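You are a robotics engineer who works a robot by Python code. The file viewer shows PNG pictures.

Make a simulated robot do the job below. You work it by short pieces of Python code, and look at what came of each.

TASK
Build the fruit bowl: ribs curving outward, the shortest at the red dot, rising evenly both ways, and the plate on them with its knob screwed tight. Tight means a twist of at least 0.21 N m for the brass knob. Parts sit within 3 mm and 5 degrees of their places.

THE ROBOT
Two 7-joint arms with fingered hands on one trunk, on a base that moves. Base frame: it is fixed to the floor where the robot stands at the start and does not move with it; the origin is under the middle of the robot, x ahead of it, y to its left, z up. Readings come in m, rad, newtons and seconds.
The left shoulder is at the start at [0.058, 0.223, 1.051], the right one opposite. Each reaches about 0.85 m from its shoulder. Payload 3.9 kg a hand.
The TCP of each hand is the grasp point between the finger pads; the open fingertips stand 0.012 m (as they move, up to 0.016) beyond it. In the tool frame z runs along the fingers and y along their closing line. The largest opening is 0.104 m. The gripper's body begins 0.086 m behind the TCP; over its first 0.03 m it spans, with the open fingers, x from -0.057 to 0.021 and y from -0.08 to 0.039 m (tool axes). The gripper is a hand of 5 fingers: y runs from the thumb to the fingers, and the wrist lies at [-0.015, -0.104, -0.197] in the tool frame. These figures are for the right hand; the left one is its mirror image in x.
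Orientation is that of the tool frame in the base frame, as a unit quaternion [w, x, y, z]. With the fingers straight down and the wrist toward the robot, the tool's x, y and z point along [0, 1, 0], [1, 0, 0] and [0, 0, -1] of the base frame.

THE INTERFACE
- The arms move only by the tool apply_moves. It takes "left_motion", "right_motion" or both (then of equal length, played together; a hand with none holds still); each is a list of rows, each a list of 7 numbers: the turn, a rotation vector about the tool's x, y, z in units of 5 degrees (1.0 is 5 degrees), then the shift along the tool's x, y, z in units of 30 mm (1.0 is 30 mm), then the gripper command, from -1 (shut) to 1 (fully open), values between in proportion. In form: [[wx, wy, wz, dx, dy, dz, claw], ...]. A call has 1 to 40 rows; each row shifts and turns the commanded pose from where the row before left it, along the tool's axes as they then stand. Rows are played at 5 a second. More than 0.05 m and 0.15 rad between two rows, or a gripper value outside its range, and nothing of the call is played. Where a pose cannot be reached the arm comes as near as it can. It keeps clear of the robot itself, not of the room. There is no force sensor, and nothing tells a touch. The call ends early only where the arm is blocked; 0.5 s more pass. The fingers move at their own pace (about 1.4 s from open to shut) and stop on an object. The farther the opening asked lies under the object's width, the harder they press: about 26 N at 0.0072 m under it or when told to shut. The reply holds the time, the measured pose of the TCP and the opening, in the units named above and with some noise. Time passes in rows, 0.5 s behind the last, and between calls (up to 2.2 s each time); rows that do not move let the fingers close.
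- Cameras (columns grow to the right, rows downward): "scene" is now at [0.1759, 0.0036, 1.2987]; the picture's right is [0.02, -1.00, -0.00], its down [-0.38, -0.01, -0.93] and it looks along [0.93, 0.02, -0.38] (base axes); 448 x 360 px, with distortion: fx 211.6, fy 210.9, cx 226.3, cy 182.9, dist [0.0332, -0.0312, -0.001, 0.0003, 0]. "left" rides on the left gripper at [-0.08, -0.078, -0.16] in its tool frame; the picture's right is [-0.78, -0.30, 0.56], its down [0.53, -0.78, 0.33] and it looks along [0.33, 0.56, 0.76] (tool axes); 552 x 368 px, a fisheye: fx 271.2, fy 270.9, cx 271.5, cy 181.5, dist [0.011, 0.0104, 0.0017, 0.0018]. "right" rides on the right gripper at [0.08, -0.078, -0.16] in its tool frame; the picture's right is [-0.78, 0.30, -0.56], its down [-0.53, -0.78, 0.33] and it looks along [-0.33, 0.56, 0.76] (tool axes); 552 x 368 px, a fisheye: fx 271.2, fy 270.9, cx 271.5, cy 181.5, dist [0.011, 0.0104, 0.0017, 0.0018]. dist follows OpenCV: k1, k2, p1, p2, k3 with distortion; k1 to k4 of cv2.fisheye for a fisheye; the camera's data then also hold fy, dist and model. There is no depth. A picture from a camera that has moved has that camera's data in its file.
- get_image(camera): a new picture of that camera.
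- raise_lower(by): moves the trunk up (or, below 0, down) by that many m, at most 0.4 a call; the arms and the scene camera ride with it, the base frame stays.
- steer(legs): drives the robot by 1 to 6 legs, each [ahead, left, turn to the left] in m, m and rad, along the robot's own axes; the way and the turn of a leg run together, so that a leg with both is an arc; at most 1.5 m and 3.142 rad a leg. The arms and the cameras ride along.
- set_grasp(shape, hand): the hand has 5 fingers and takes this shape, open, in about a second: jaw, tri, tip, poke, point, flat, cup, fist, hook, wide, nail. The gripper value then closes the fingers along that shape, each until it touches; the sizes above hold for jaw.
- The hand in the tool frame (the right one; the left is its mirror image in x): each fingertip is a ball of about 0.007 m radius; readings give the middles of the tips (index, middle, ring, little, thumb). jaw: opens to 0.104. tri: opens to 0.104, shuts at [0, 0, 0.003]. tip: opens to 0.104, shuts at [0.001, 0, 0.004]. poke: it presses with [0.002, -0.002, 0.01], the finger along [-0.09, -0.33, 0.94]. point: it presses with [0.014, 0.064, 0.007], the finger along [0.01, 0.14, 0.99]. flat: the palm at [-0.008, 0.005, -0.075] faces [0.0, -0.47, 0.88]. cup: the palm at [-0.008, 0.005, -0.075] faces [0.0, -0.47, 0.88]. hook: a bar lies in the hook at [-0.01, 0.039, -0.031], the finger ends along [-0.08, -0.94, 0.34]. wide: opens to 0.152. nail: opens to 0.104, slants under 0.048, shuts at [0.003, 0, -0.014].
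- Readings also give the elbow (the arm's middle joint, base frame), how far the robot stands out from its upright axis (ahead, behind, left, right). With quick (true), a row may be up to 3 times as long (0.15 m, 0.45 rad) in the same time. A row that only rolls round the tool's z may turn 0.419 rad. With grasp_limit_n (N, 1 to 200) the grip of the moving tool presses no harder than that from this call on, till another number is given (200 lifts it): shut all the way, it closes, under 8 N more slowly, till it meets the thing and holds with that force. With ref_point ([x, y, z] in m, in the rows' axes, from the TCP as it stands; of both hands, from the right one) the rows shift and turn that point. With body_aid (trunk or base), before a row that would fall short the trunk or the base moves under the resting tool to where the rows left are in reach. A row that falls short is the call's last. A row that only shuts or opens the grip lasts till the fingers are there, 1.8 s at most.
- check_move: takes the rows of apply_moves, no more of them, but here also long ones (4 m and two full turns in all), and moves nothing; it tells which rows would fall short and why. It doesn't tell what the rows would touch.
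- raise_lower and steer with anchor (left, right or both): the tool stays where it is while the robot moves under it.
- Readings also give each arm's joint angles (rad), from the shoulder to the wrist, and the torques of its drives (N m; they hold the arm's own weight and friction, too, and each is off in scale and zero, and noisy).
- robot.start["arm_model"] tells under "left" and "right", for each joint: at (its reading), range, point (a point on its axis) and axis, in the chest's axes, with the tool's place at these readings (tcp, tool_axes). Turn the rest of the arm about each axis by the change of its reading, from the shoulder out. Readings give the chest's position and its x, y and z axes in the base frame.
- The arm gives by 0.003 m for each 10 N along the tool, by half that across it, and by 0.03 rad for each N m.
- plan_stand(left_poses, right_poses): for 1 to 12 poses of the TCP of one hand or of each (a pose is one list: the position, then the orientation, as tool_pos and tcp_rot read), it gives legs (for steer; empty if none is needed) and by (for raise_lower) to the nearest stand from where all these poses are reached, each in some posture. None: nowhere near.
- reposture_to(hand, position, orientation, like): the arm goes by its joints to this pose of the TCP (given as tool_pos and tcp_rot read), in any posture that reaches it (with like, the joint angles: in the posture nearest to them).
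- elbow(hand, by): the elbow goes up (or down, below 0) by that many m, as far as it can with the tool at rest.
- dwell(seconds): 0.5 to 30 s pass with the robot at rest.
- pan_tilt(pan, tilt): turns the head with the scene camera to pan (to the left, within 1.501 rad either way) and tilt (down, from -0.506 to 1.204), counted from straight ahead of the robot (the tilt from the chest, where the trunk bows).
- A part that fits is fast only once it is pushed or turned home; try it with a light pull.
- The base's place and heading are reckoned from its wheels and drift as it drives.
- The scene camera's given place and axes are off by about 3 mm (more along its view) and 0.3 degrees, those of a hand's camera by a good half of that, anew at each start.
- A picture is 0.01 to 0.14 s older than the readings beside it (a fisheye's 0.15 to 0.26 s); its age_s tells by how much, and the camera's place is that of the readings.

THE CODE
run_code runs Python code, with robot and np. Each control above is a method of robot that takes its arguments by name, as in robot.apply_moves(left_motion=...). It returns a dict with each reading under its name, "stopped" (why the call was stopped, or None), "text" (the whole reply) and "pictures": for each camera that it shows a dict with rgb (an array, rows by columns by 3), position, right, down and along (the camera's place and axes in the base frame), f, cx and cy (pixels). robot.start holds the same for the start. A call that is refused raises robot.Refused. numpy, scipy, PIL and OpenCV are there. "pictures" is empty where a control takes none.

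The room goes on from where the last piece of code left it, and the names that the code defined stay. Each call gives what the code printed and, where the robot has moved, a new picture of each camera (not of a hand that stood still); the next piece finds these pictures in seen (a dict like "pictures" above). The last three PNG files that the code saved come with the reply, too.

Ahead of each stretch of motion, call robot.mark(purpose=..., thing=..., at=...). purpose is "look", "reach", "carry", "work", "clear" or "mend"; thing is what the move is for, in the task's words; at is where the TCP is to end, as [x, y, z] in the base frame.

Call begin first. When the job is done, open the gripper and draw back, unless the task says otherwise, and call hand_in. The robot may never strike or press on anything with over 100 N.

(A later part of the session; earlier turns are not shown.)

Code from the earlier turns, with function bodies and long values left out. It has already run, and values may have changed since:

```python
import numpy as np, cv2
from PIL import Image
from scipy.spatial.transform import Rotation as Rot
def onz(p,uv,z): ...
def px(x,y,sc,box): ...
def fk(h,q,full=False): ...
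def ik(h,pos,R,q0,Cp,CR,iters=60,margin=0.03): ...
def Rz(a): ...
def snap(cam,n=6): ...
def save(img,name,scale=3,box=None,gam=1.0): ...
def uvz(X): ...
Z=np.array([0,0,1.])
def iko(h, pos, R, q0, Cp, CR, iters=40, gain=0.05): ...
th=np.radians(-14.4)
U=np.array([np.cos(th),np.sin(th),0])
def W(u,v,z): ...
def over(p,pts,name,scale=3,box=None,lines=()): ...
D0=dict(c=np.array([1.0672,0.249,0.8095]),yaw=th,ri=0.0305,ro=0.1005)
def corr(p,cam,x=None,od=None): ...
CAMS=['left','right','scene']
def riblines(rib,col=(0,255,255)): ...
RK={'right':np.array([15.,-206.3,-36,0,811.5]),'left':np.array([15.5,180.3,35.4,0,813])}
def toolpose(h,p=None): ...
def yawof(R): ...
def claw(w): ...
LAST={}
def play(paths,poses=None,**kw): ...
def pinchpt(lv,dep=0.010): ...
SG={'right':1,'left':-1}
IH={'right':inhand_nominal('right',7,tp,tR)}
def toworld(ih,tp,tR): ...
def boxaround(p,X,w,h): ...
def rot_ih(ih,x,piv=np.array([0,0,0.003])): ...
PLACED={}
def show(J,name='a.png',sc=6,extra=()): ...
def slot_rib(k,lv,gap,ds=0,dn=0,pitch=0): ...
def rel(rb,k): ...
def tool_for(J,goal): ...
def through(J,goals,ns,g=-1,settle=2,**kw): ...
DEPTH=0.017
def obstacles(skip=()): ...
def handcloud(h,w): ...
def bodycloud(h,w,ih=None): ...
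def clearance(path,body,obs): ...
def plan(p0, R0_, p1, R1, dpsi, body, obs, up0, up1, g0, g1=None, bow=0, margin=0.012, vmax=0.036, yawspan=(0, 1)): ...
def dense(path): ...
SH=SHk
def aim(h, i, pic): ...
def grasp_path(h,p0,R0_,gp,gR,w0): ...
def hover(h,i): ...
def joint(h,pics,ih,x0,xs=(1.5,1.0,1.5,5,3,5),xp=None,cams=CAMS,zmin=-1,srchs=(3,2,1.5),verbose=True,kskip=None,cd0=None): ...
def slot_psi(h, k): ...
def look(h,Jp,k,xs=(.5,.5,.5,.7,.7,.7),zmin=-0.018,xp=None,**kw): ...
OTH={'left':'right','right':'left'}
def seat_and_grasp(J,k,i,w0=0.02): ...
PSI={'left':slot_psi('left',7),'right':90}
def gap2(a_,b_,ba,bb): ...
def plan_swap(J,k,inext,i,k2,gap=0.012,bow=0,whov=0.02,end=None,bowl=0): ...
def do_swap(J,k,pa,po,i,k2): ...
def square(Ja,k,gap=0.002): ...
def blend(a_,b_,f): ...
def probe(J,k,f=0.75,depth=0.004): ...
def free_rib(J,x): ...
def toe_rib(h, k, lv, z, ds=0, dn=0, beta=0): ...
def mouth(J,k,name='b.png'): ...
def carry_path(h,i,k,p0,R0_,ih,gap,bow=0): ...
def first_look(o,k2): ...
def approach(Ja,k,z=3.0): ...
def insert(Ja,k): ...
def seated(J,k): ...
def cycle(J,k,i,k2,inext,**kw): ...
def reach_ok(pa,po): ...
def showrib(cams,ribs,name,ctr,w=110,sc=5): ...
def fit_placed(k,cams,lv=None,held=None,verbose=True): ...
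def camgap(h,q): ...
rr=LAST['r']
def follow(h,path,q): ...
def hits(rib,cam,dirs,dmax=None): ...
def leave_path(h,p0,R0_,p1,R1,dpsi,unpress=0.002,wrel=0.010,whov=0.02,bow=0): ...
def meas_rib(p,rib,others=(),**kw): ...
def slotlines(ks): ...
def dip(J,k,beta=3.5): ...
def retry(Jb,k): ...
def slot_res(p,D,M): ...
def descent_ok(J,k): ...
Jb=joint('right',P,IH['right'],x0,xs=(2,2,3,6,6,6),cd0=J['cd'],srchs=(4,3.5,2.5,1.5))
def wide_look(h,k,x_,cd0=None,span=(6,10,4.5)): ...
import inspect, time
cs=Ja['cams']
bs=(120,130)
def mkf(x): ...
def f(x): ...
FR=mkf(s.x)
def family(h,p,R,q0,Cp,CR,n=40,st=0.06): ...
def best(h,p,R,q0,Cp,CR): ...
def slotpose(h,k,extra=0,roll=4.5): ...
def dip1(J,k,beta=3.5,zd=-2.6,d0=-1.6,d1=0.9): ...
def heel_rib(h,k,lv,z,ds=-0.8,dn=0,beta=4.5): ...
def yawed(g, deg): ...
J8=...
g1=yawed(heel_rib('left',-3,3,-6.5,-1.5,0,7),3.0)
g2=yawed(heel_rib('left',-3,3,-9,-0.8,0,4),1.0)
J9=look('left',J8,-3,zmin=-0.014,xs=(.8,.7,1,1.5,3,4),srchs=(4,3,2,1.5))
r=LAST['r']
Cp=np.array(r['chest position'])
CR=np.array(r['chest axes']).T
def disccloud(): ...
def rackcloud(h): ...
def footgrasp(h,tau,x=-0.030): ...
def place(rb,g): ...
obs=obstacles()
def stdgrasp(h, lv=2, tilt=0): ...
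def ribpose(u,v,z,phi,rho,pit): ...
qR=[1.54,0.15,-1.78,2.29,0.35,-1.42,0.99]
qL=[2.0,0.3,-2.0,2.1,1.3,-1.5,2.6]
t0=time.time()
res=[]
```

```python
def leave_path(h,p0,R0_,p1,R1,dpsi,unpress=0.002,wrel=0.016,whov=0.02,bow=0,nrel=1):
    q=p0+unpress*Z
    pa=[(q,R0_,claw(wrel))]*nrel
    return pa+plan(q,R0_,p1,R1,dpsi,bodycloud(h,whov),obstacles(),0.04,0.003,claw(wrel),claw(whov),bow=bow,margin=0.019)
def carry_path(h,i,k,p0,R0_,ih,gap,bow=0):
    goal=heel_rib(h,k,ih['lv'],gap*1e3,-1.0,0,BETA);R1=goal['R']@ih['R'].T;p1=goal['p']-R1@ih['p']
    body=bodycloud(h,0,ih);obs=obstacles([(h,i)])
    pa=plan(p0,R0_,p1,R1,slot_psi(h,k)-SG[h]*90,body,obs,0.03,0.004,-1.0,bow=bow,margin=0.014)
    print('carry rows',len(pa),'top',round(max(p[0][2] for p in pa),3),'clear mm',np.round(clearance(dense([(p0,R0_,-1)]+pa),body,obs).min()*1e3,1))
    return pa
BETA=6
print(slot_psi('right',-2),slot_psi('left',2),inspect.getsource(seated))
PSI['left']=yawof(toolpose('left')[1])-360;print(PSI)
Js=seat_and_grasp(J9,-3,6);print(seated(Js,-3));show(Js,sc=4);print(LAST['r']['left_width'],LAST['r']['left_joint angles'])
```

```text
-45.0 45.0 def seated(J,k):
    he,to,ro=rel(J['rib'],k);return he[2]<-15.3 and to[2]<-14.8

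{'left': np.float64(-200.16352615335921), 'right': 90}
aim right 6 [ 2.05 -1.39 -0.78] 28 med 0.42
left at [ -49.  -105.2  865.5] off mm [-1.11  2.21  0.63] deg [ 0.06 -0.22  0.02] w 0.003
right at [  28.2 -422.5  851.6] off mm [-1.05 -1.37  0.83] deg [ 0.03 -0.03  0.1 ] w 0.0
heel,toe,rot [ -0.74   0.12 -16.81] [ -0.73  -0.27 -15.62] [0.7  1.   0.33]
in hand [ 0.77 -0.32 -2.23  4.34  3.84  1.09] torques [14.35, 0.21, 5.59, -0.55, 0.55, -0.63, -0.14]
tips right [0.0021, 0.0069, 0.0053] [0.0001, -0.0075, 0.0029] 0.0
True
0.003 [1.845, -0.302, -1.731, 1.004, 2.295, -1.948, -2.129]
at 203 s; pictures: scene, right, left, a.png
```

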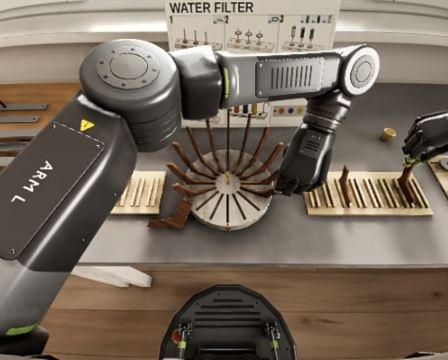

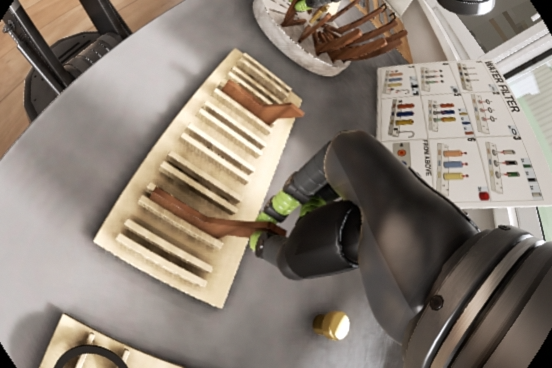

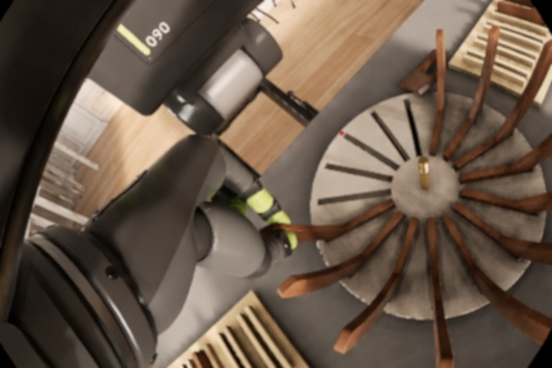

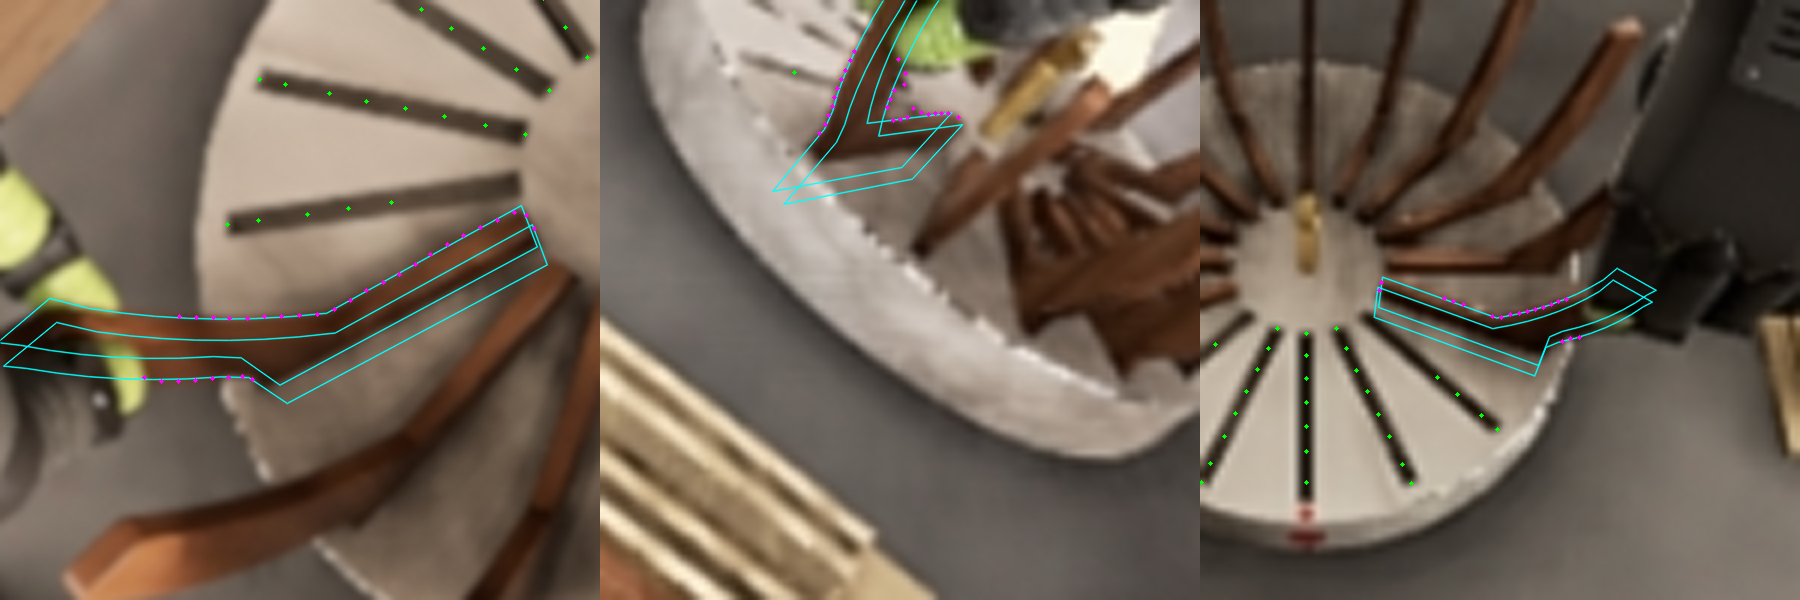

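```python
pr=corr(snap('right',4),'right');tp,tR=toolpose('right')
rb=toworld(IH['right'],tp,tR);ft=np.array(LAST['r']['right_fingertips'])
over(dict(pr,rgb=255*(np.clip(pr['rgb'],0,255)/255)**0.7),[tp+tR@ft[0],tp+tR@ft[4]],'a.png',8,(135,170,315,275),riblines(rb));save(pr['rgb'],'b.png',8,(135,170,315,275),0.7)
save(snap('scene',4)['rgb'],'c.png',10,(370,120,448,220),0.7)
```

```text
at 203 s; pictures: a.png, b.png, c.png
```

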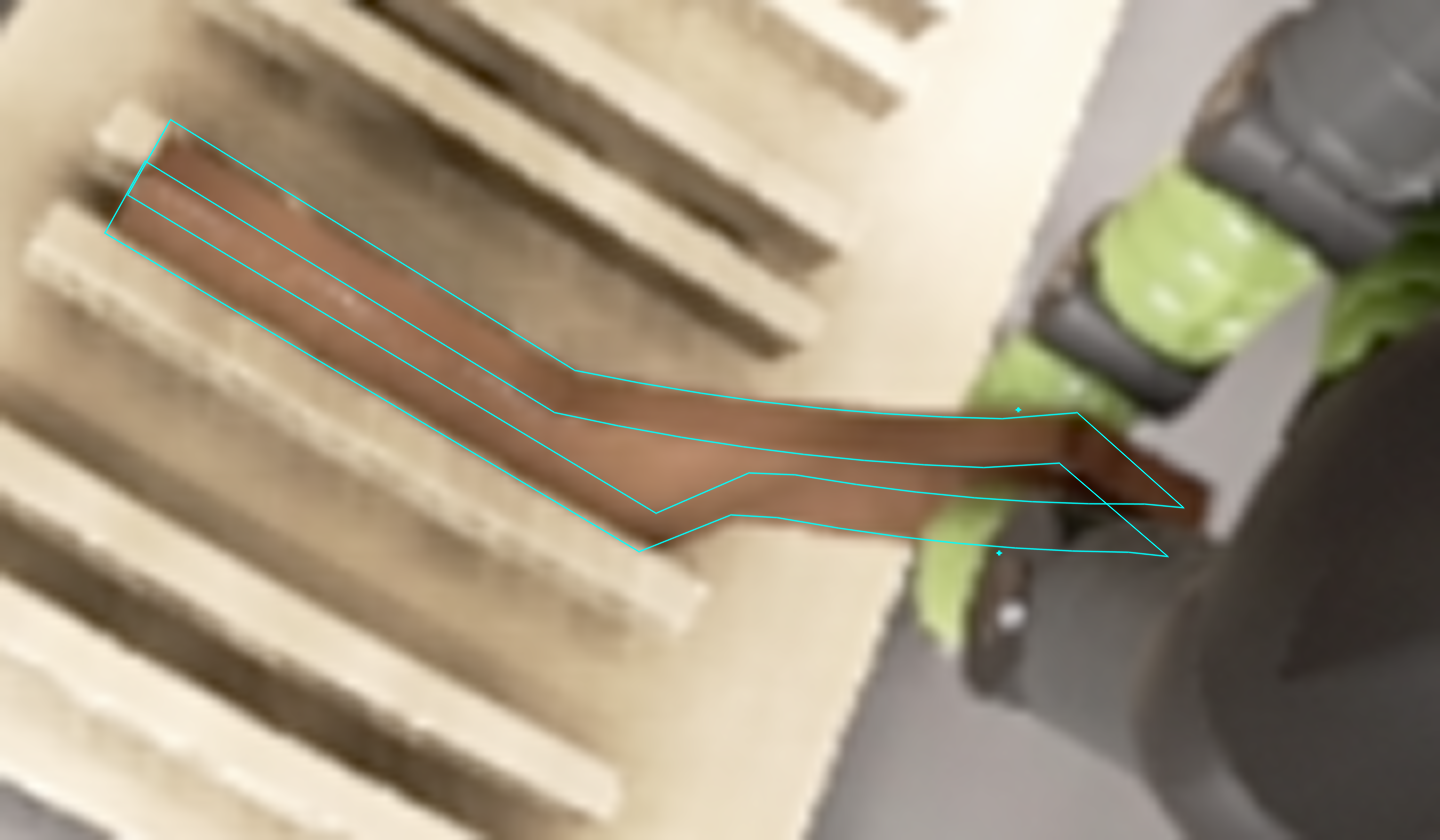

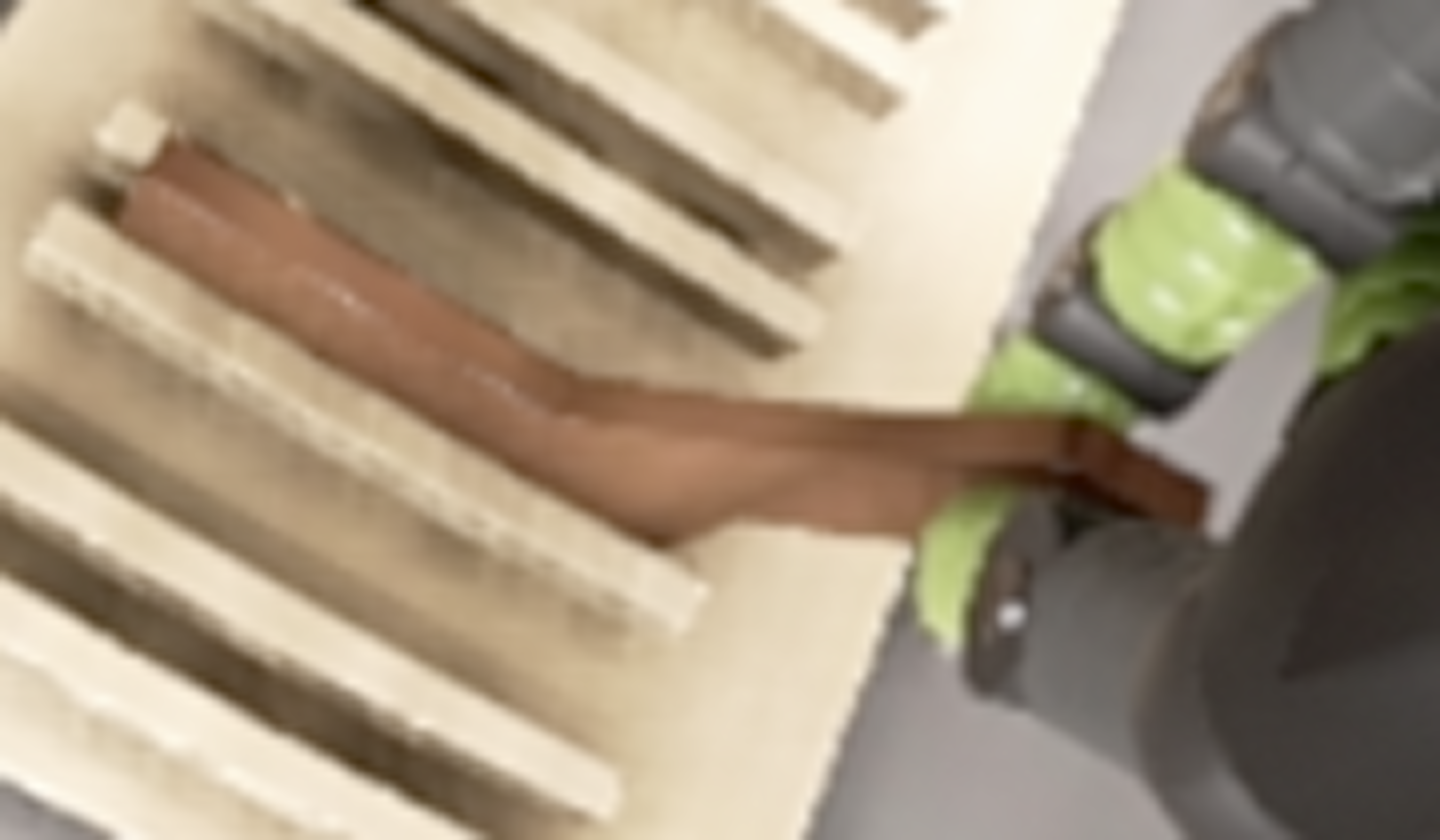

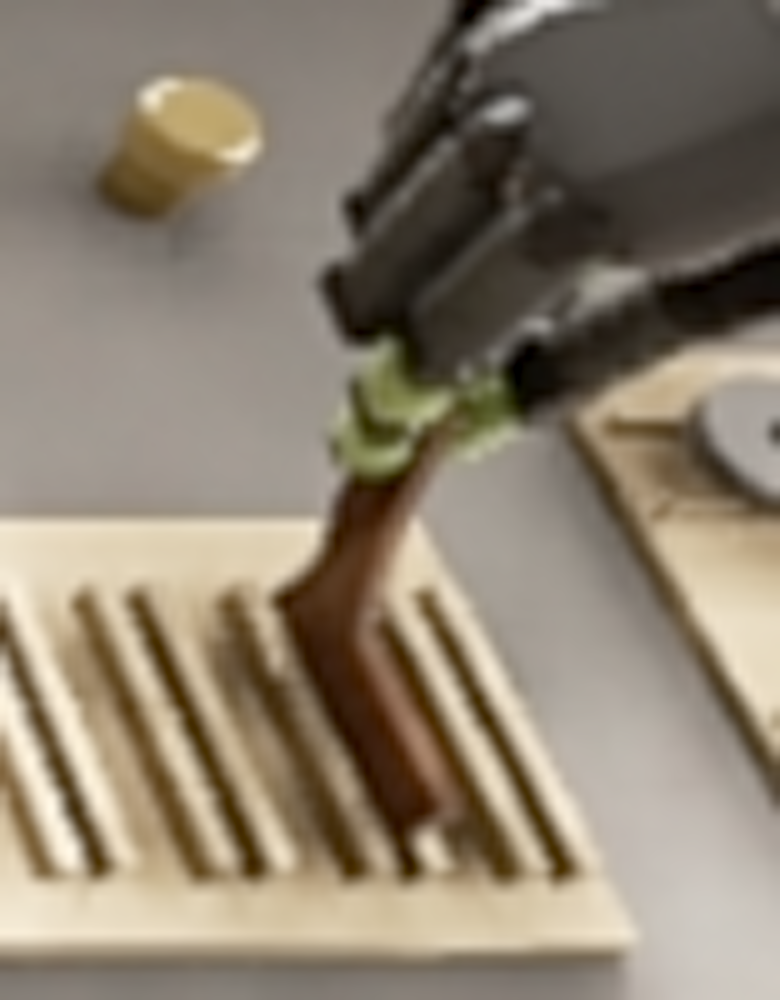

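```python
def release(h,w=0.016,up=0.0015,what="seated rib"):
    p0,R0_=toolpose(h);robot.mark(purpose="clear",thing=what,at=(p0+up*Z).tolist())
    r=play({h:[(p0+up*Z,R0_,claw(w))]*2},{h:(p0,R0_)});print(r[h+'_fingertips'][0],r[h+'_fingertips'][4],r[h+'_width'])
    p=snap(h,2);save(p['rgb'],'b.png',7,(200,180,360,290),0.7);return r
r=release('left')
pa,po=plan_swap(Js,-3,4,6,-2,gap=0.012,bow=0.0)
```

```text
left at [ -48.8 -107.4  867. ] off mm [ 0.22 -2.22  0.03] deg [-0.1  -0.01  0.02] w 0.0098
[-0.0007, 0.0115, 0.0037] [0.0002, -0.0131, 0.0029] 0.0098
leave rows 20 clear mm 3.8 own 33.4
carry rows 23 top 0.954 clear mm 10.1
delay 0 hands apart mm 142
right hand would fall short: row 14, 15, 16, 17, 18, 19, 20, 21, 22, 23 (row 14: joint 4 at its end (1 is at the shoulder); short by 0.006 m and 0.035 rad; another posture of the arm reaches the last pose; with body_aid the robot looks for a place from which the rows are in reach)
at 204 s; pictures: scene, left, b.png
```

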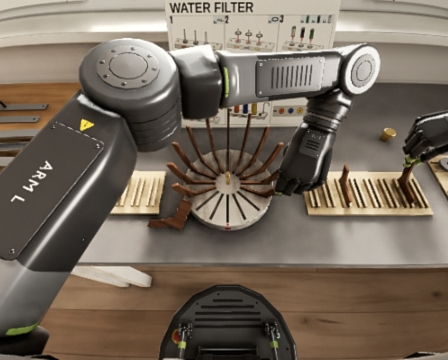

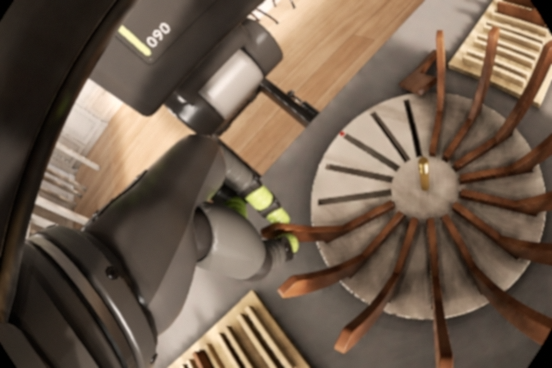

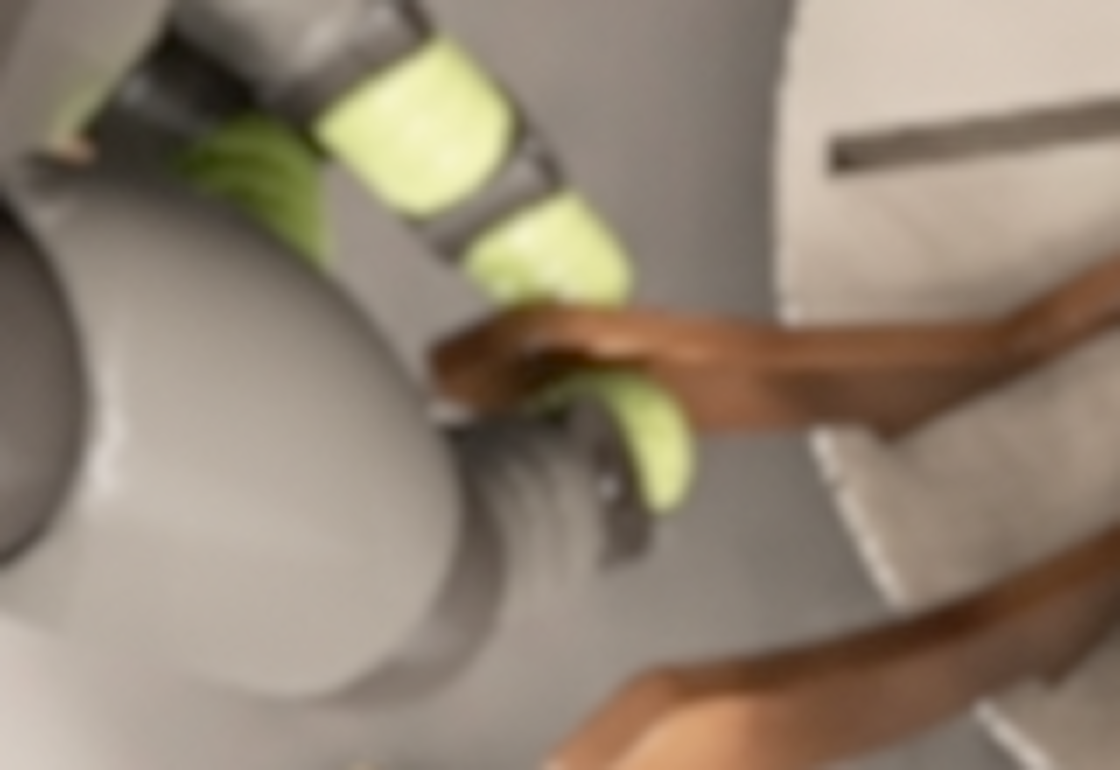

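```python
rr=robot.get_image(camera='left');print(rr['left_width'],rr['left_fingertips'][0],rr['left_fingertips'][4],rr['clock'])
for bw in(0.03,0.05,0.07,0.09):
    print('bow',bw);pa,po=plan_swap(Js,-3,4,6,-2,gap=0.012,bow=bw)
```

```text
Traceback (most recent call last):
  File "code124", line 1, in <module>
    rr=robot.get_image(camera='left');print(rr['left_width'],rr['left_fingertips'][0],rr['left_fingertips'][4],rr['clock'])
                                            ~~^^^^^^^^^^^^^^
KeyError: 'left_width'
at 204 s; pictures: none, as the robot has not moved
```

```python
print(list(rr.keys()),rr['text'][:300])
for bw in(0.03,0.05,0.07,0.09):
    print('bow',bw);pa,po=plan_swap(Js,-3,4,6,-2,gap=0.012,bow=bw)
ck=robot.check_move(left_motion=[[0,0,0,0,0,0,claw(0.016)]]);print(ck['text'],list(ck.keys()))
```

```text
['stopped', 'text', 'taken', 'pictures'] taken
bow 0.03
leave rows 20 clear mm 3.8 own 33.4
carry rows 23 top 0.954 clear mm 10.1
delay 0 hands apart mm 142
right hand would fall short: row 17, 18, 19, 20, 21, 22, 23 (row 17: joint 4 at its end (1 is at the shoulder); short by 0.02 m and 0.122 rad; another posture of the arm reaches the last pose; with body_aid the robot looks for a place from which the rows are in reach)
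bow 0.05
leave rows 20 clear mm 3.8 own 33.4
carry rows 23 top 0.963 clear mm 8.5
delay 0 hands apart mm 141
every row is in reach
bow 0.07
leave rows 20 clear mm 3.8 own 33.4
carry rows 23 top 0.964 clear mm 9.4
delay 0 hands apart mm 141
every row is in reach
bow 0.09
leave rows 20 clear mm 3.8 own 33.4
carry rows 23 top 0.973 clear mm 10.1
delay 0 hands apart mm 141
every row is in reach
every row is in reach
left fingertips at the last pose, as now bent (base frame): [[0.984, 0.165, 0.864], [0.99, 0.143, 0.924], [0.982, 0.128, 0.93], [0.976, 0.117, 0.933], [1.003, 0.151, 0.863]] ['stopped', 'text', 'every row is in reach', 'left fingertips at the last pose, as now bent (base frame)', 'pictures']
at 204 s; pictures: scene
```

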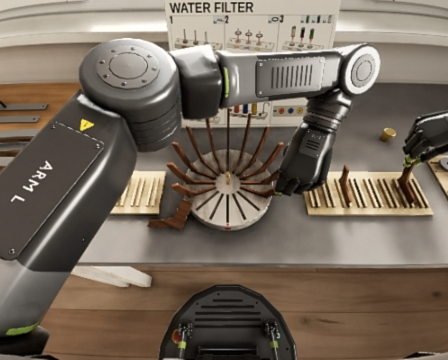

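```python
leave_path.__defaults__=(0.0,0.018,0.02,0,2)
pa,po=plan_swap(Js,-3,4,6,-2,gap=0.012,bow=0.06)
if reach_ok(pa,po):
    Ja=do_swap(Js,-3,pa,po,6,-2);print(LAST['r']['right_fingertips'][0],LAST['r']['right_fingertips'][4])
```

```text
leave rows 21 clear mm 3.3 own 13.4
carry rows 23 top 0.964 clear mm 8.4
delay 0 hands apart mm 125
every row is in reach
left at [ 26.3 328.3 873.3] off mm [ 2.21  1.72 -1.77] deg [-0.09  0.14 -0.26] w 0.0205
right at [-87.1 -87.2 880.1] off mm [-1.15 -1.2  -1.5 ] deg [ 0.09 -0.11  0.15] w 0.0
elbows [-0.2436  0.5259  1.0772] [-0.1555 -0.2099  1.3087] [2.676, 0.014, -2.14, 2.438, 1.684, -1.26, 3.014]
coarse [ 1.2 -1.2 -2.2 -0.5 -2.1  0.8] 0.95
in hand [ 3.71 -1.01 -1.76  0.97 -2.79  4.53]
  right d [ 2.56  1.66 -0.11 -0.01  0.04  0.06] slots 36 rim 28 placed 92 rib 35 med 0.18 bias 0.69
  left d [ 1.14 -1.54  0.9  -0.04 -0.01 -0.04] slots 10 rim 1 placed 43 rib 19 med 0.23 bias -0.53
  scene d [ 0.21 -0.03  0.02  0.02  0.01 -0.06] slots 3 rim 7 placed 42 rib 0 med 9.00 bias 0.00
heel,toe,rot [-4.25  5.24 10.33] [-3.32 14.21 17.06] [ 1.93  5.57 -7.7 ]
placed -3 shift [ 0.8  0.1 -1. ] turn [-0.5  0.5  0.1] [40, 8, 0] med 0.10
[0.0021, 0.0069, 0.0053] [0.0015, -0.0074, 0.0025]
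at 210 s; pictures: scene, right, left, a.png
```

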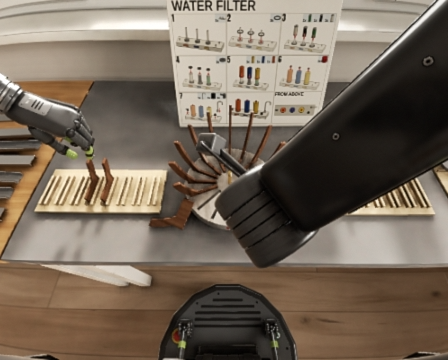

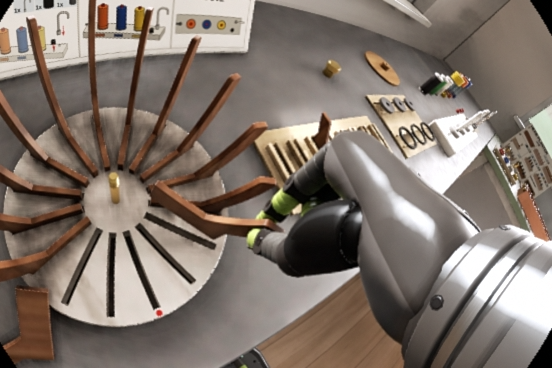

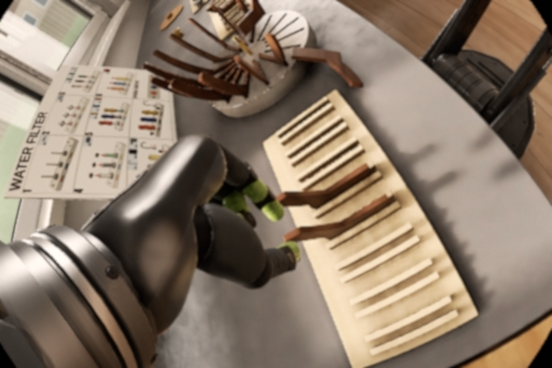

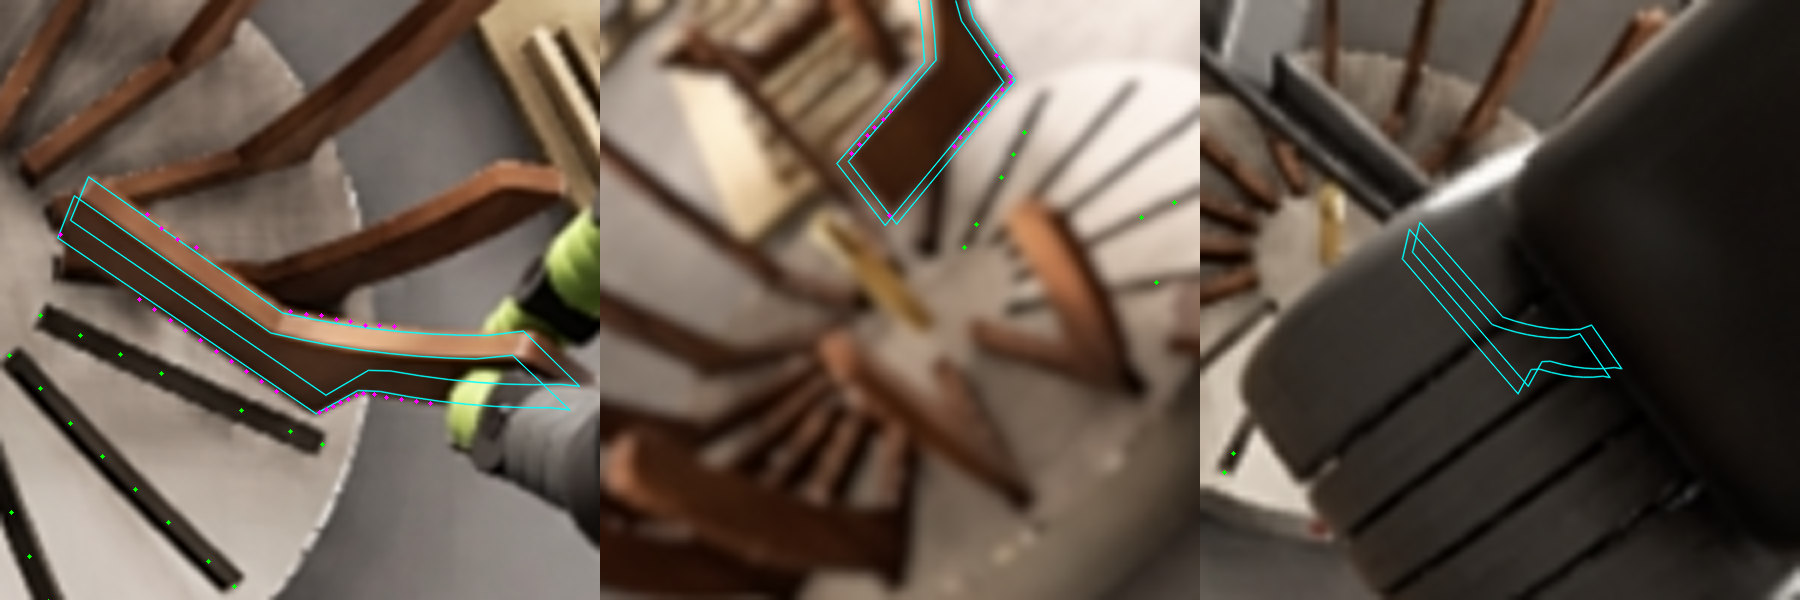

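```python
VIEWS=[]
def keep(J):
    for c_,p in J['cams'].items():VIEWS.append({k_:v for k_,v in p.items() if k_ in('rgb','position','right','down','along','f','fy','cx','cy','dist','model','cam')})
keep(Ja)
P={c_:snap(c_,5) for c_ in CAMS}
Jb=joint('right',P,IH['right'],Ja['x'],xs=(3,2,3,5,5,5),cd0=Ja['cd'],srchs=(3.5,2.5,1.5));print(*rel(Jb['rib'],-2));show(Jb,sc=5)
r=LAST['r'];Cp=np.array(r['chest position']);CR=np.array(r['chest axes']).T
for g in(heel_rib('right',-2,2,1.5,-1,0,6),slot_rib(-2,2,-0.019)):
    p1,R1=tool_for(Jb,g);print(round(yawof(R1)))
    for m,j,x,el in family('right',p1,R1,r['right_joint angles'],Cp,CR,n=14,st=0.1)[::2]:print('  ',round(m,2),j,np.round(x,2),np.round(el,3))
```

```text
in hand [ 4.67 -1.36 -2.16  1.17 -3.86  5.51]
  right d [ 2.5   1.66  0.02 -0.    0.05  0.05] slots 36 rim 29 placed 92 rib 37 med 0.21 bias 0.59
  left d [ 1.05 -1.49  0.86 -0.03 -0.   -0.05] slots 9 rim 1 placed 43 rib 18 med 0.20 bias -0.50
  scene d [ 0.22 -0.02  0.02  0.02  0.01 -0.06] slots 3 rim 7 placed 42 rib 0 med 9.00 bias -0.00
[-4.02  4.72 10.65] [-3.03 14.9  16.14] [ 1.63  4.53 -8.7 ]
Traceback (most recent call last):
  File "code127", line 6, in <module>
    Jb=joint('right',P,IH['right'],Ja['x'],xs=(3,2,3,5,5,5),cd0=Ja['cd'],srchs=(3.5,2.5,1.5));print(*rel(Jb['rib'],-2));show(Jb,sc=5)
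                                                                                                                        ~~~~^^^^^^^^^
  File "code27", line 104, in show
    Image.fromarray(np.hstack(ims)).save(name)
                    ~~~~~~~~~^^^^^
ValueError: all the input array dimensions except for the concatenation axis must match exactly, but along dimension 0, the array at index 0 has size 750 and the array at index 1 has size 700
at 210 s; pictures: none, as the robot has not moved
```

```python
def show2(J,name='a.png',cams=None,w=(170,90),sc=(6,8),gam=0.7):
    ims=[]
    for c_ in cams or [J['h'],OTH[J['h']]]:
        p=J['cams'][c_];i=int(c_!=J['h']);bx=boxaround(p,J['rib']['p']+J['rib']['R']@[-0.015,0,0.012],w[i],int(720/sc[i]));s_=sc[i]
        im=over(dict(p,rgb=255*(np.clip(p['rgb'],0,255)/255)**gam),[],None,s_,bx,riblines(J['rib']))
        for m in J['MR'][c_]: cv2.circle(im,(int((m[3]-bx[0]+.5)*s_),int((m[4]-bx[1]+.5)*s_)),2,(255,0,255),-1)
        ims.append(im)
    H=max(i.shape[0] for i in ims);Image.fromarray(np.hstack([np.pad(i,((0,H-i.shape[0]),(0,0),(0,0))) for i in ims])).save(name)
show2(Jb)
r=LAST['r'];Cp=np.array(r['chest position']);CR=np.array(r['chest axes']).T
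for g in(heel_rib('right',-2,2,1.5,-1,0,6),slot_rib(-2,2,-0.019)):
    p1,R1=tool_for(Jb,g);print(round(yawof(R1)))
    for m,j,x,el in family('right',p1,R1,r['right_joint angles'],Cp,CR,n=14,st=0.1)[::2]:print('  ',round(m,2),j,np.round(x,2),np.round(el,3))
```

```text
-40
   -0.08 6 [ 1.85  0.34 -1.62  2.53  1.28 -2.09  2.86] [-0.048 -0.313  1.087]
   -0.02 4 [ 1.98  0.33 -1.71  2.53  1.33 -1.97  2.9 ] [-0.054 -0.31   1.123]
   -0.02 4 [ 2.1   0.31 -1.8   2.53  1.36 -1.85  2.93] [-0.062 -0.304  1.158]
   -0.02 4 [ 2.22  0.28 -1.89  2.53  1.39 -1.73  2.95] [-0.075 -0.294  1.193]
   -0.02 4 [ 2.33  0.24 -1.97  2.53  1.42 -1.6   2.98] [-0.09  -0.281  1.226]
   -0.02 4 [ 2.45  0.19 -2.05  2.53  1.45 -1.47  2.99] [-0.109 -0.265  1.256]
   -0.02 4 [ 2.56  0.12 -2.12  2.53  1.47 -1.33  3.01] [-0.132 -0.246  1.283]
   -0.02 7 [ 2.67  0.05 -2.18  2.53  1.5  -1.2   3.02] [-0.157 -0.223  1.306]
   -0.03 7 [ 2.77 -0.02 -2.24  2.53  1.52 -1.06  3.03] [-0.184 -0.199  1.325]
   -0.04 7 [ 2.87 -0.11 -2.29  2.53  1.55 -0.92  3.04] [-0.213 -0.172  1.338]
   -0.04 7 [ 2.97 -0.2  -2.34  2.53  1.57 -0.78  3.04] [-0.244 -0.144  1.346]
   -0.1 1 [ 3.06 -0.29 -2.37  2.53  1.6  -0.64  3.04] [-0.275 -0.116  1.348]
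   -0.19 1 [ 3.16 -0.39 -2.4   2.53  1.64 -0.5   3.02] [-0.305 -0.088  1.343]
   -0.29 1 [ 3.25 -0.48 -2.41  2.53  1.7  -0.36  2.99] [-0.333 -0.061  1.334]
   -0.3 1 [ 3.27 -0.49 -2.41  2.53  1.71 -0.35  2.98] [-0.337 -0.058  1.332]
-40
   -0.09 6 [ 1.81  0.31 -1.65  2.44  1.29 -2.1   2.78] [-0.044 -0.304  1.071]
   0.03 6 [ 1.93  0.3  -1.74  2.44  1.34 -1.98  2.82] [-0.048 -0.3    1.107]
   0.07 4 [ 2.04  0.28 -1.83  2.44  1.38 -1.86  2.85] [-0.055 -0.292  1.143]
   0.07 4 [ 2.16  0.24 -1.91  2.44  1.42 -1.74  2.87] [-0.065 -0.282  1.177]
   0.07 4 [ 2.28  0.2  -1.99  2.44  1.45 -1.61  2.89] [-0.079 -0.268  1.21 ]
   0.07 4 [ 2.39  0.14 -2.07  2.44  1.49 -1.48  2.9 ] [-0.096 -0.251  1.241]
   0.07 4 [ 2.5   0.08 -2.14  2.44  1.52 -1.34  2.91] [-0.117 -0.231  1.268]
   0.07 4 [ 2.6   0.01 -2.21  2.44  1.55 -1.21  2.91] [-0.14  -0.208  1.292]
   0.07 4 [ 2.7  -0.07 -2.26  2.44  1.59 -1.07  2.91] [-0.166 -0.183  1.311]
   0.07 4 [ 2.8  -0.16 -2.31  2.44  1.63 -0.93  2.91] [-0.195 -0.156  1.324]
   0.07 4 [ 2.89 -0.25 -2.36  2.44  1.68 -0.79  2.89] [-0.224 -0.129  1.332]
   -0.02 1 [ 2.99 -0.34 -2.39  2.44  1.73 -0.66  2.87] [-0.253 -0.101  1.334]
   -0.11 1 [ 3.07 -0.43 -2.41  2.44  1.8  -0.53  2.82] [-0.281 -0.075  1.331]
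   -0.19 1 [ 3.15 -0.51 -2.43  2.44  1.9  -0.42  2.75] [-0.306 -0.052  1.324]
   -0.25 1 [ 3.22 -0.58 -2.44  2.44  2.01 -0.33  2.65] [-0.326 -0.034  1.315]
at 210 s; pictures: a.png
```

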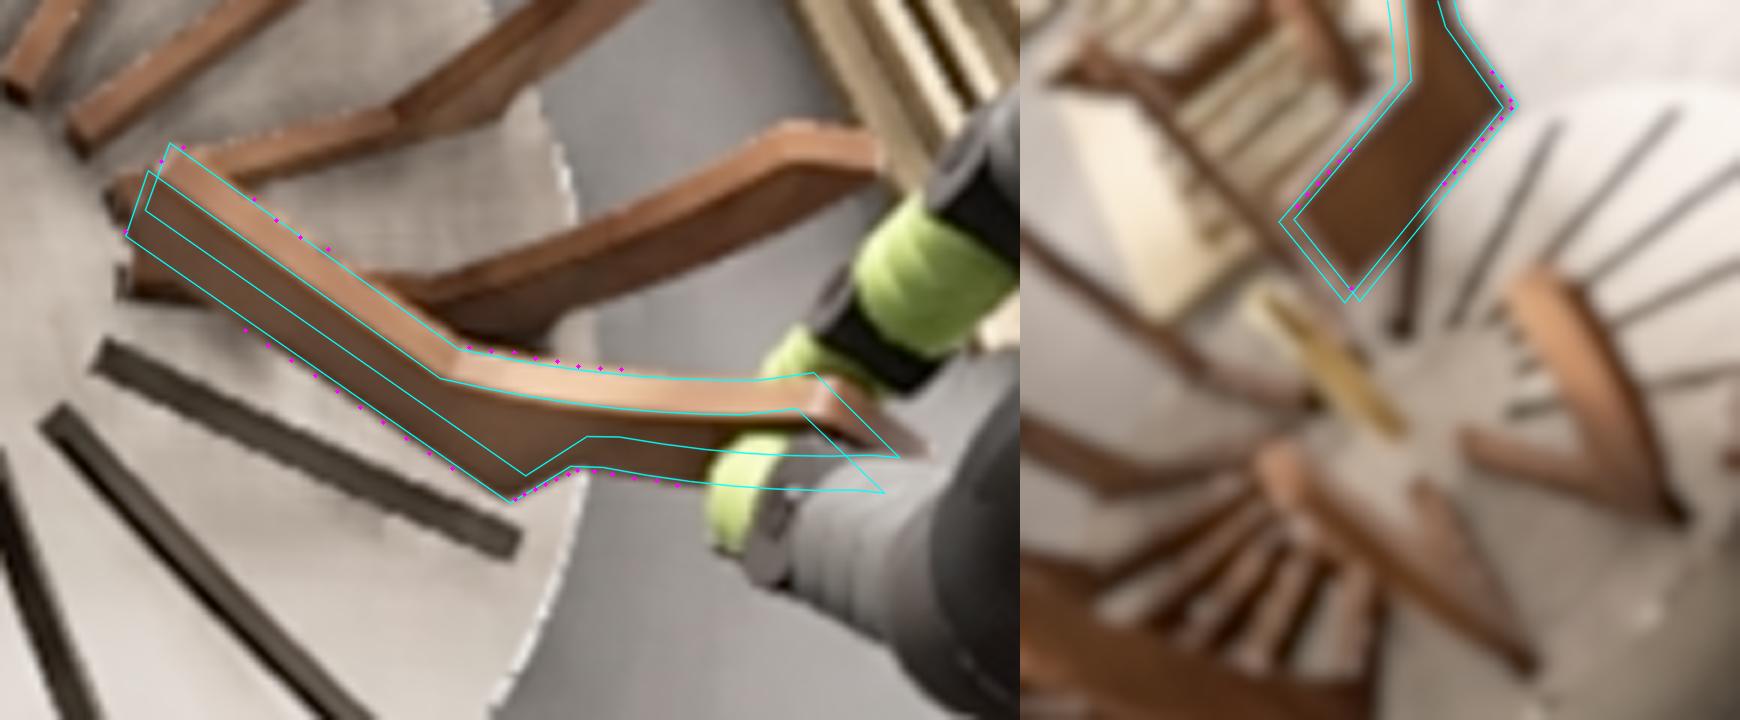

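```python
def slotpose(h,k,beta=6,roll=3.5):
    g=slot_rib(k,abs(k),0.001,0,0,beta);p,R=place(g,stdgrasp(h,abs(k)));return p,R@Rot.from_euler('x',-roll,degrees=True).as_matrix()
qc=[1.9,-0.2,-1.7,1.3,2.2,-1.9,-2.5];qo=[2.3,0.2,-2.0,2.3,1.4,-1.6,2.9]
ihx=rot_ih(IH['right'],np.r_[0,0,0,3.5,0,0]);print(np.round(Rot.from_matrix(slotpose('right',-2)[1].T@heel_rib('right',-2,2,1,0,0,6)['R']@ihx['R'].T).as_rotvec()*57.3,1))
def bestq(h,p,R,q0,Cp,CR):
    q,ok=ik(h,p,R,q0,Cp,CR,margin=-0.5)
    return best(h,p,R,q,Cp,CR)
cases=[('right',-2,qo),('left',2,qo),('left',1,qo),('left',-1,qc),('right',0,qc),('right',0,qo)]
for du in(0,-0.04,-0.08,-0.12):
    print('du',du)
    for h,k,q0 in cases:
        p,R=slotpose(h,k);m,j,x,el=bestq(h,p,R,q0,Cp+du*U,CR);print('   ',h,k,round(yawof(R)),round(m,2),j,np.round(x,2),np.round(el,2))
    m,j,x,el=bestq('right',*place(FR,footgrasp('right',8)),qR,Cp+du*U,CR);print('    pick',round(m,2),j,np.round(x,2))
```

```text
[-0. -0.  0.]
du 0
    right -2 -46 0.08 7 [ 2.85 -0.15 -2.26  2.42  1.75 -0.99  2.92] [-0.21 -0.16  1.33]
    left 2 45 0.09 7 [ 2.85 -0.16 -2.26  2.42  1.74 -0.99  2.91] [-0.21  0.16  1.33]
    left 1 68 0.03 2 [ 2.87 -0.38 -2.19  2.17  2.23 -1.06  2.95] [-0.23  0.09  1.32]
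    left -1 113 0.13 2 [ 2.11 -0.27 -1.88  1.58  2.23 -1.84 -2.59] [-0.07  0.12  1.16]
    right 0 -91 0.2 6 [ 2.14 -0.17 -1.89  1.88  2.02 -1.8  -2.77] [-0.07 -0.15  1.17]
    right 0 -91 -0.08 2 [ 2.74 -0.48 -2.24  1.88  2.53 -1.26  3.06] [-0.2  -0.06  1.28]
    pick 0.2 4 [ 2.25 -0.2  -2.22  2.31  0.41 -1.14  1.81]
du -0.04
    right -2 -46 0.19 4 [ 2.16  0.28 -1.88  2.33  1.42 -1.79  2.81] [-0.11 -0.29  1.18]
    left 2 45 0.2 4 [ 2.21  0.25 -1.92  2.32  1.43 -1.73  2.8 ] [-0.12  0.29  1.19]
    left 1 68 0.08 7 [ 2.74 -0.31 -2.26  2.08  2.11 -1.15  2.92] [-0.23  0.11  1.3 ]
    left -1 113 0.12 2 [ 2.14 -0.28 -1.96  1.46  2.22 -1.85 -2.74] [-0.12  0.12  1.16]
    right 0 -91 0.13 6 [ 2.08 -0.12 -1.88  1.78  1.93 -1.88 -2.87] [-0.1  -0.16  1.15]
    right 0 -91 -0.03 2 [ 2.64 -0.44 -2.3   1.78  2.43 -1.32  3.03] [-0.21 -0.07  1.27]
    pick 0.29 4 [ 2.2  -0.09 -2.24  2.23  0.38 -1.03  1.69]
du -0.08
    right -2 -46 0.3 4 [ 2.25  0.28 -2.01  2.22  1.4  -1.64  2.69] [-0.16 -0.29  1.2 ]
    left 2 45 0.31 4 [ 2.35  0.22 -2.09  2.21  1.44 -1.53  2.7 ] [-0.18  0.28  1.23]
    left 1 68 0.14 2 [ 2.65 -0.27 -2.32  1.98  2.04 -1.2   2.85] [-0.24  0.12  1.29]
    left -1 113 0.11 6 [ 2.11 -0.29 -1.99  1.33  2.17 -1.89 -2.86] [-0.15  0.11  1.16]
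    right 0 -91 0.01 6 [ 1.97 -0.08 -1.82  1.67  1.79 -2.   -2.98] [-0.13 -0.18  1.12]
    right 0 -91 0.01 2 [ 2.54 -0.4  -2.34  1.67  2.35 -1.39  2.98] [-0.23 -0.08  1.25]
    pick 0.39 4 [ 2.07  0.06 -2.17  2.13  0.39 -0.97  1.44]
du -0.12
    right -2 -46 0.42 4 [ 2.28  0.27 -2.08  2.1   1.38 -1.55  2.58] [-0.2  -0.29  1.21]
    left 2 45 0.43 4 [ 2.28  0.26 -2.07  2.09  1.38 -1.55  2.57] [-0.21  0.29  1.21]
    left 1 68 0.21 2 [ 2.54 -0.2  -2.32  1.86  1.95 -1.29  2.79] [-0.25  0.15  1.27]
    left -1 113 0.02 7 [ 2.04 -0.3  -1.99  1.16  2.07 -1.97 -2.98] [-0.19  0.11  1.14]
    right 0 -91 -0.11 7 [ 1.88 -0.06 -1.76  1.54  1.64 -2.09 -3.11] [-0.16 -0.18  1.09]
    right 0 -91 0.06 7 [ 2.42 -0.34 -2.34  1.54  2.24 -1.49  2.94] [-0.24 -0.1   1.23]
    pick 0.5 4 [ 1.9   0.18 -2.03  2.01  0.44 -0.92  1.14]
at 210 s; pictures: none, as the robot has not moved
```

```python
robot.mark(purpose="carry",thing="rib of level 2",at=Jb['tp'].tolist())
r=robot.steer(legs=[[-0.05,0,0]],anchor='both');LAST['r']=r
print(r['stopped'],r['robot x, y, heading'],r['right_joint angles'],uvz(np.array(r['right_elbow'])),r['left_joint angles'],uvz(np.array(r['chest position'])),uvz(np.array(r['right_tool_pos'])),uvz(np.array(r['left_tool_pos'])))
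P={c_:snap(c_,4) for c_ in CAMS}
Jc=joint('right',P,IH['right'],Jb['x']*[0.6,1,1,1,0.6,1],xs=(1.2,1,1.5,3,3,4),cd0=Jb['cd'],srchs=(4,3,2,1.5));print(*rel(Jc['rib'],-2));show2(Jc)
```

```text
None [0.6134, 0.3616, -0.243] [2.627, 0.065, -2.234, 2.313, 1.614, -1.251, 2.868] [-0.1949 -0.2282  1.3002] [1.944, 1.096, -1.803, 1.429, 2.299, -1.363, -1.344] [-0.4517 -0.0013  1.0571] [-0.0876 -0.0854  0.8805] [0.0262 0.3277 0.8739]
in hand [ 4.19 -1.21 -2.24  1.31 -3.8   4.09]
  right d [ 3.02  1.45 -0.29 -0.02  0.05  0.11] slots 34 rim 29 placed 93 rib 36 med 0.15 bias 0.63
  left d [ 1.32  0.13  0.13 -0.03  0.01 -0.06] slots 7 rim 1 placed 42 rib 21 med 0.20 bias -0.48
  scene d [ 0.44  0.04  0.1   0.01 -0.01 -0.04] slots 13 rim 5 placed 20 rib 0 med 9.00 bias -0.00
[-3.35  4.95 10.62] [-2.59 13.44 16.07] [ 1.49  4.52 -7.25]
at 212 s; pictures: scene, a.png
```

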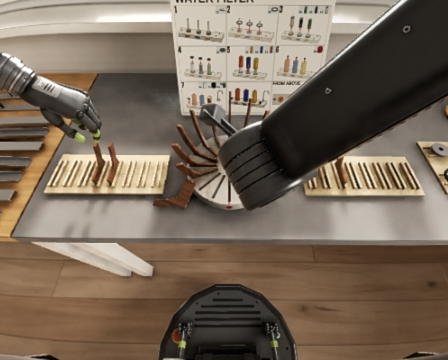

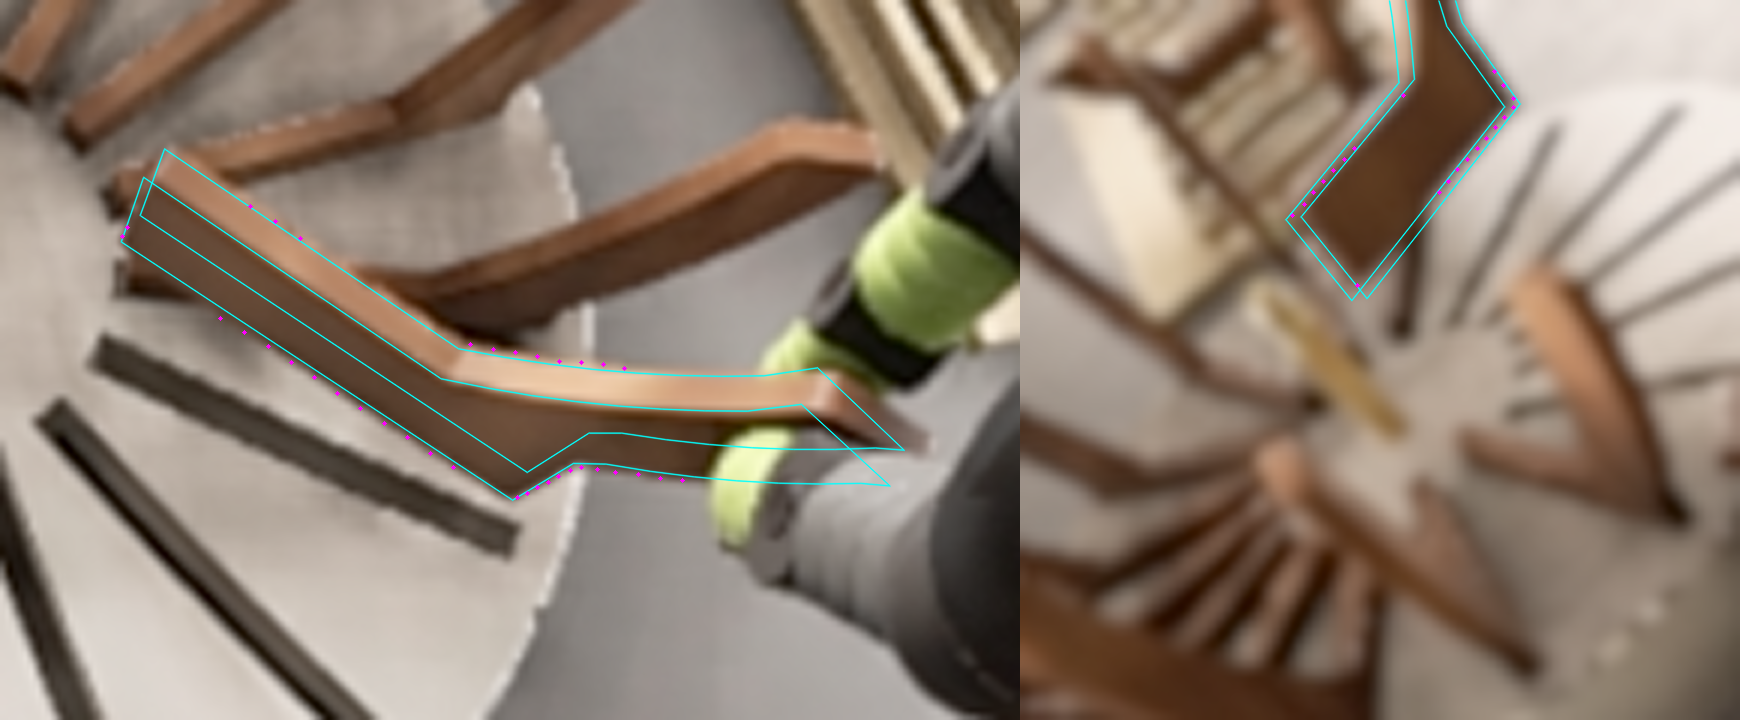

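```python
def step(J,k,goals,ns,zmin=-1,xs=(.5,.5,.5,1,1.5,2),pic=True,**kw):
    h=J['h'];r=through(J,goals,ns,**kw)
    J2=look(h,J,k,zmin=zmin,xs=xs,srchs=(4,3,2,1.5),verbose=False)
    print('in hand',np.round(J2['x'],2),'change',np.round(J2['x']-J['x'],1),r[h+'_joint angles'],{c_:(len(J2['MR'][c_]),round(float(m),2)) for c_,m in J2['med'].items()})
    if pic: show2(J2);mouth(J2,k)
    return J2
g2=heel_rib('right',-2,2,2.0,-1.2,0,6);g1=blend(Jc['rib'],g2,0.8);g1['p']=g1['p']+0.35*(Jc['rib']['p'][2]-g2['p'][2])*Z
robot.mark(purpose="carry",thing="rib of level 2",at=tool_for(Jc,g2)[0].tolist())
J1=step(Jc,-2,[g1,g2],[2,2])
```

```text
right at [-88.  -88.9 871.5] off mm [2.71 0.55 0.28] deg [-0.13 -0.19  0.02] w 0.0
heel,toe,rot [-0.17  0.47  2.22] [0.17 2.22 8.85] [-0.67  5.61 -1.45]
in hand [ 3.19 -1.42 -2.3   2.01 -4.35  5.39] change [-1.  -0.2 -0.1  0.7 -0.6  1.3] [2.517, 0.182, -2.19, 2.396, 1.419, -1.325, 2.864] {'right': (33, 0.28), 'left': (27, 0.46), 'scene': (7, 0.23)}
at 213 s; pictures: scene, right, a.png, b.png
```

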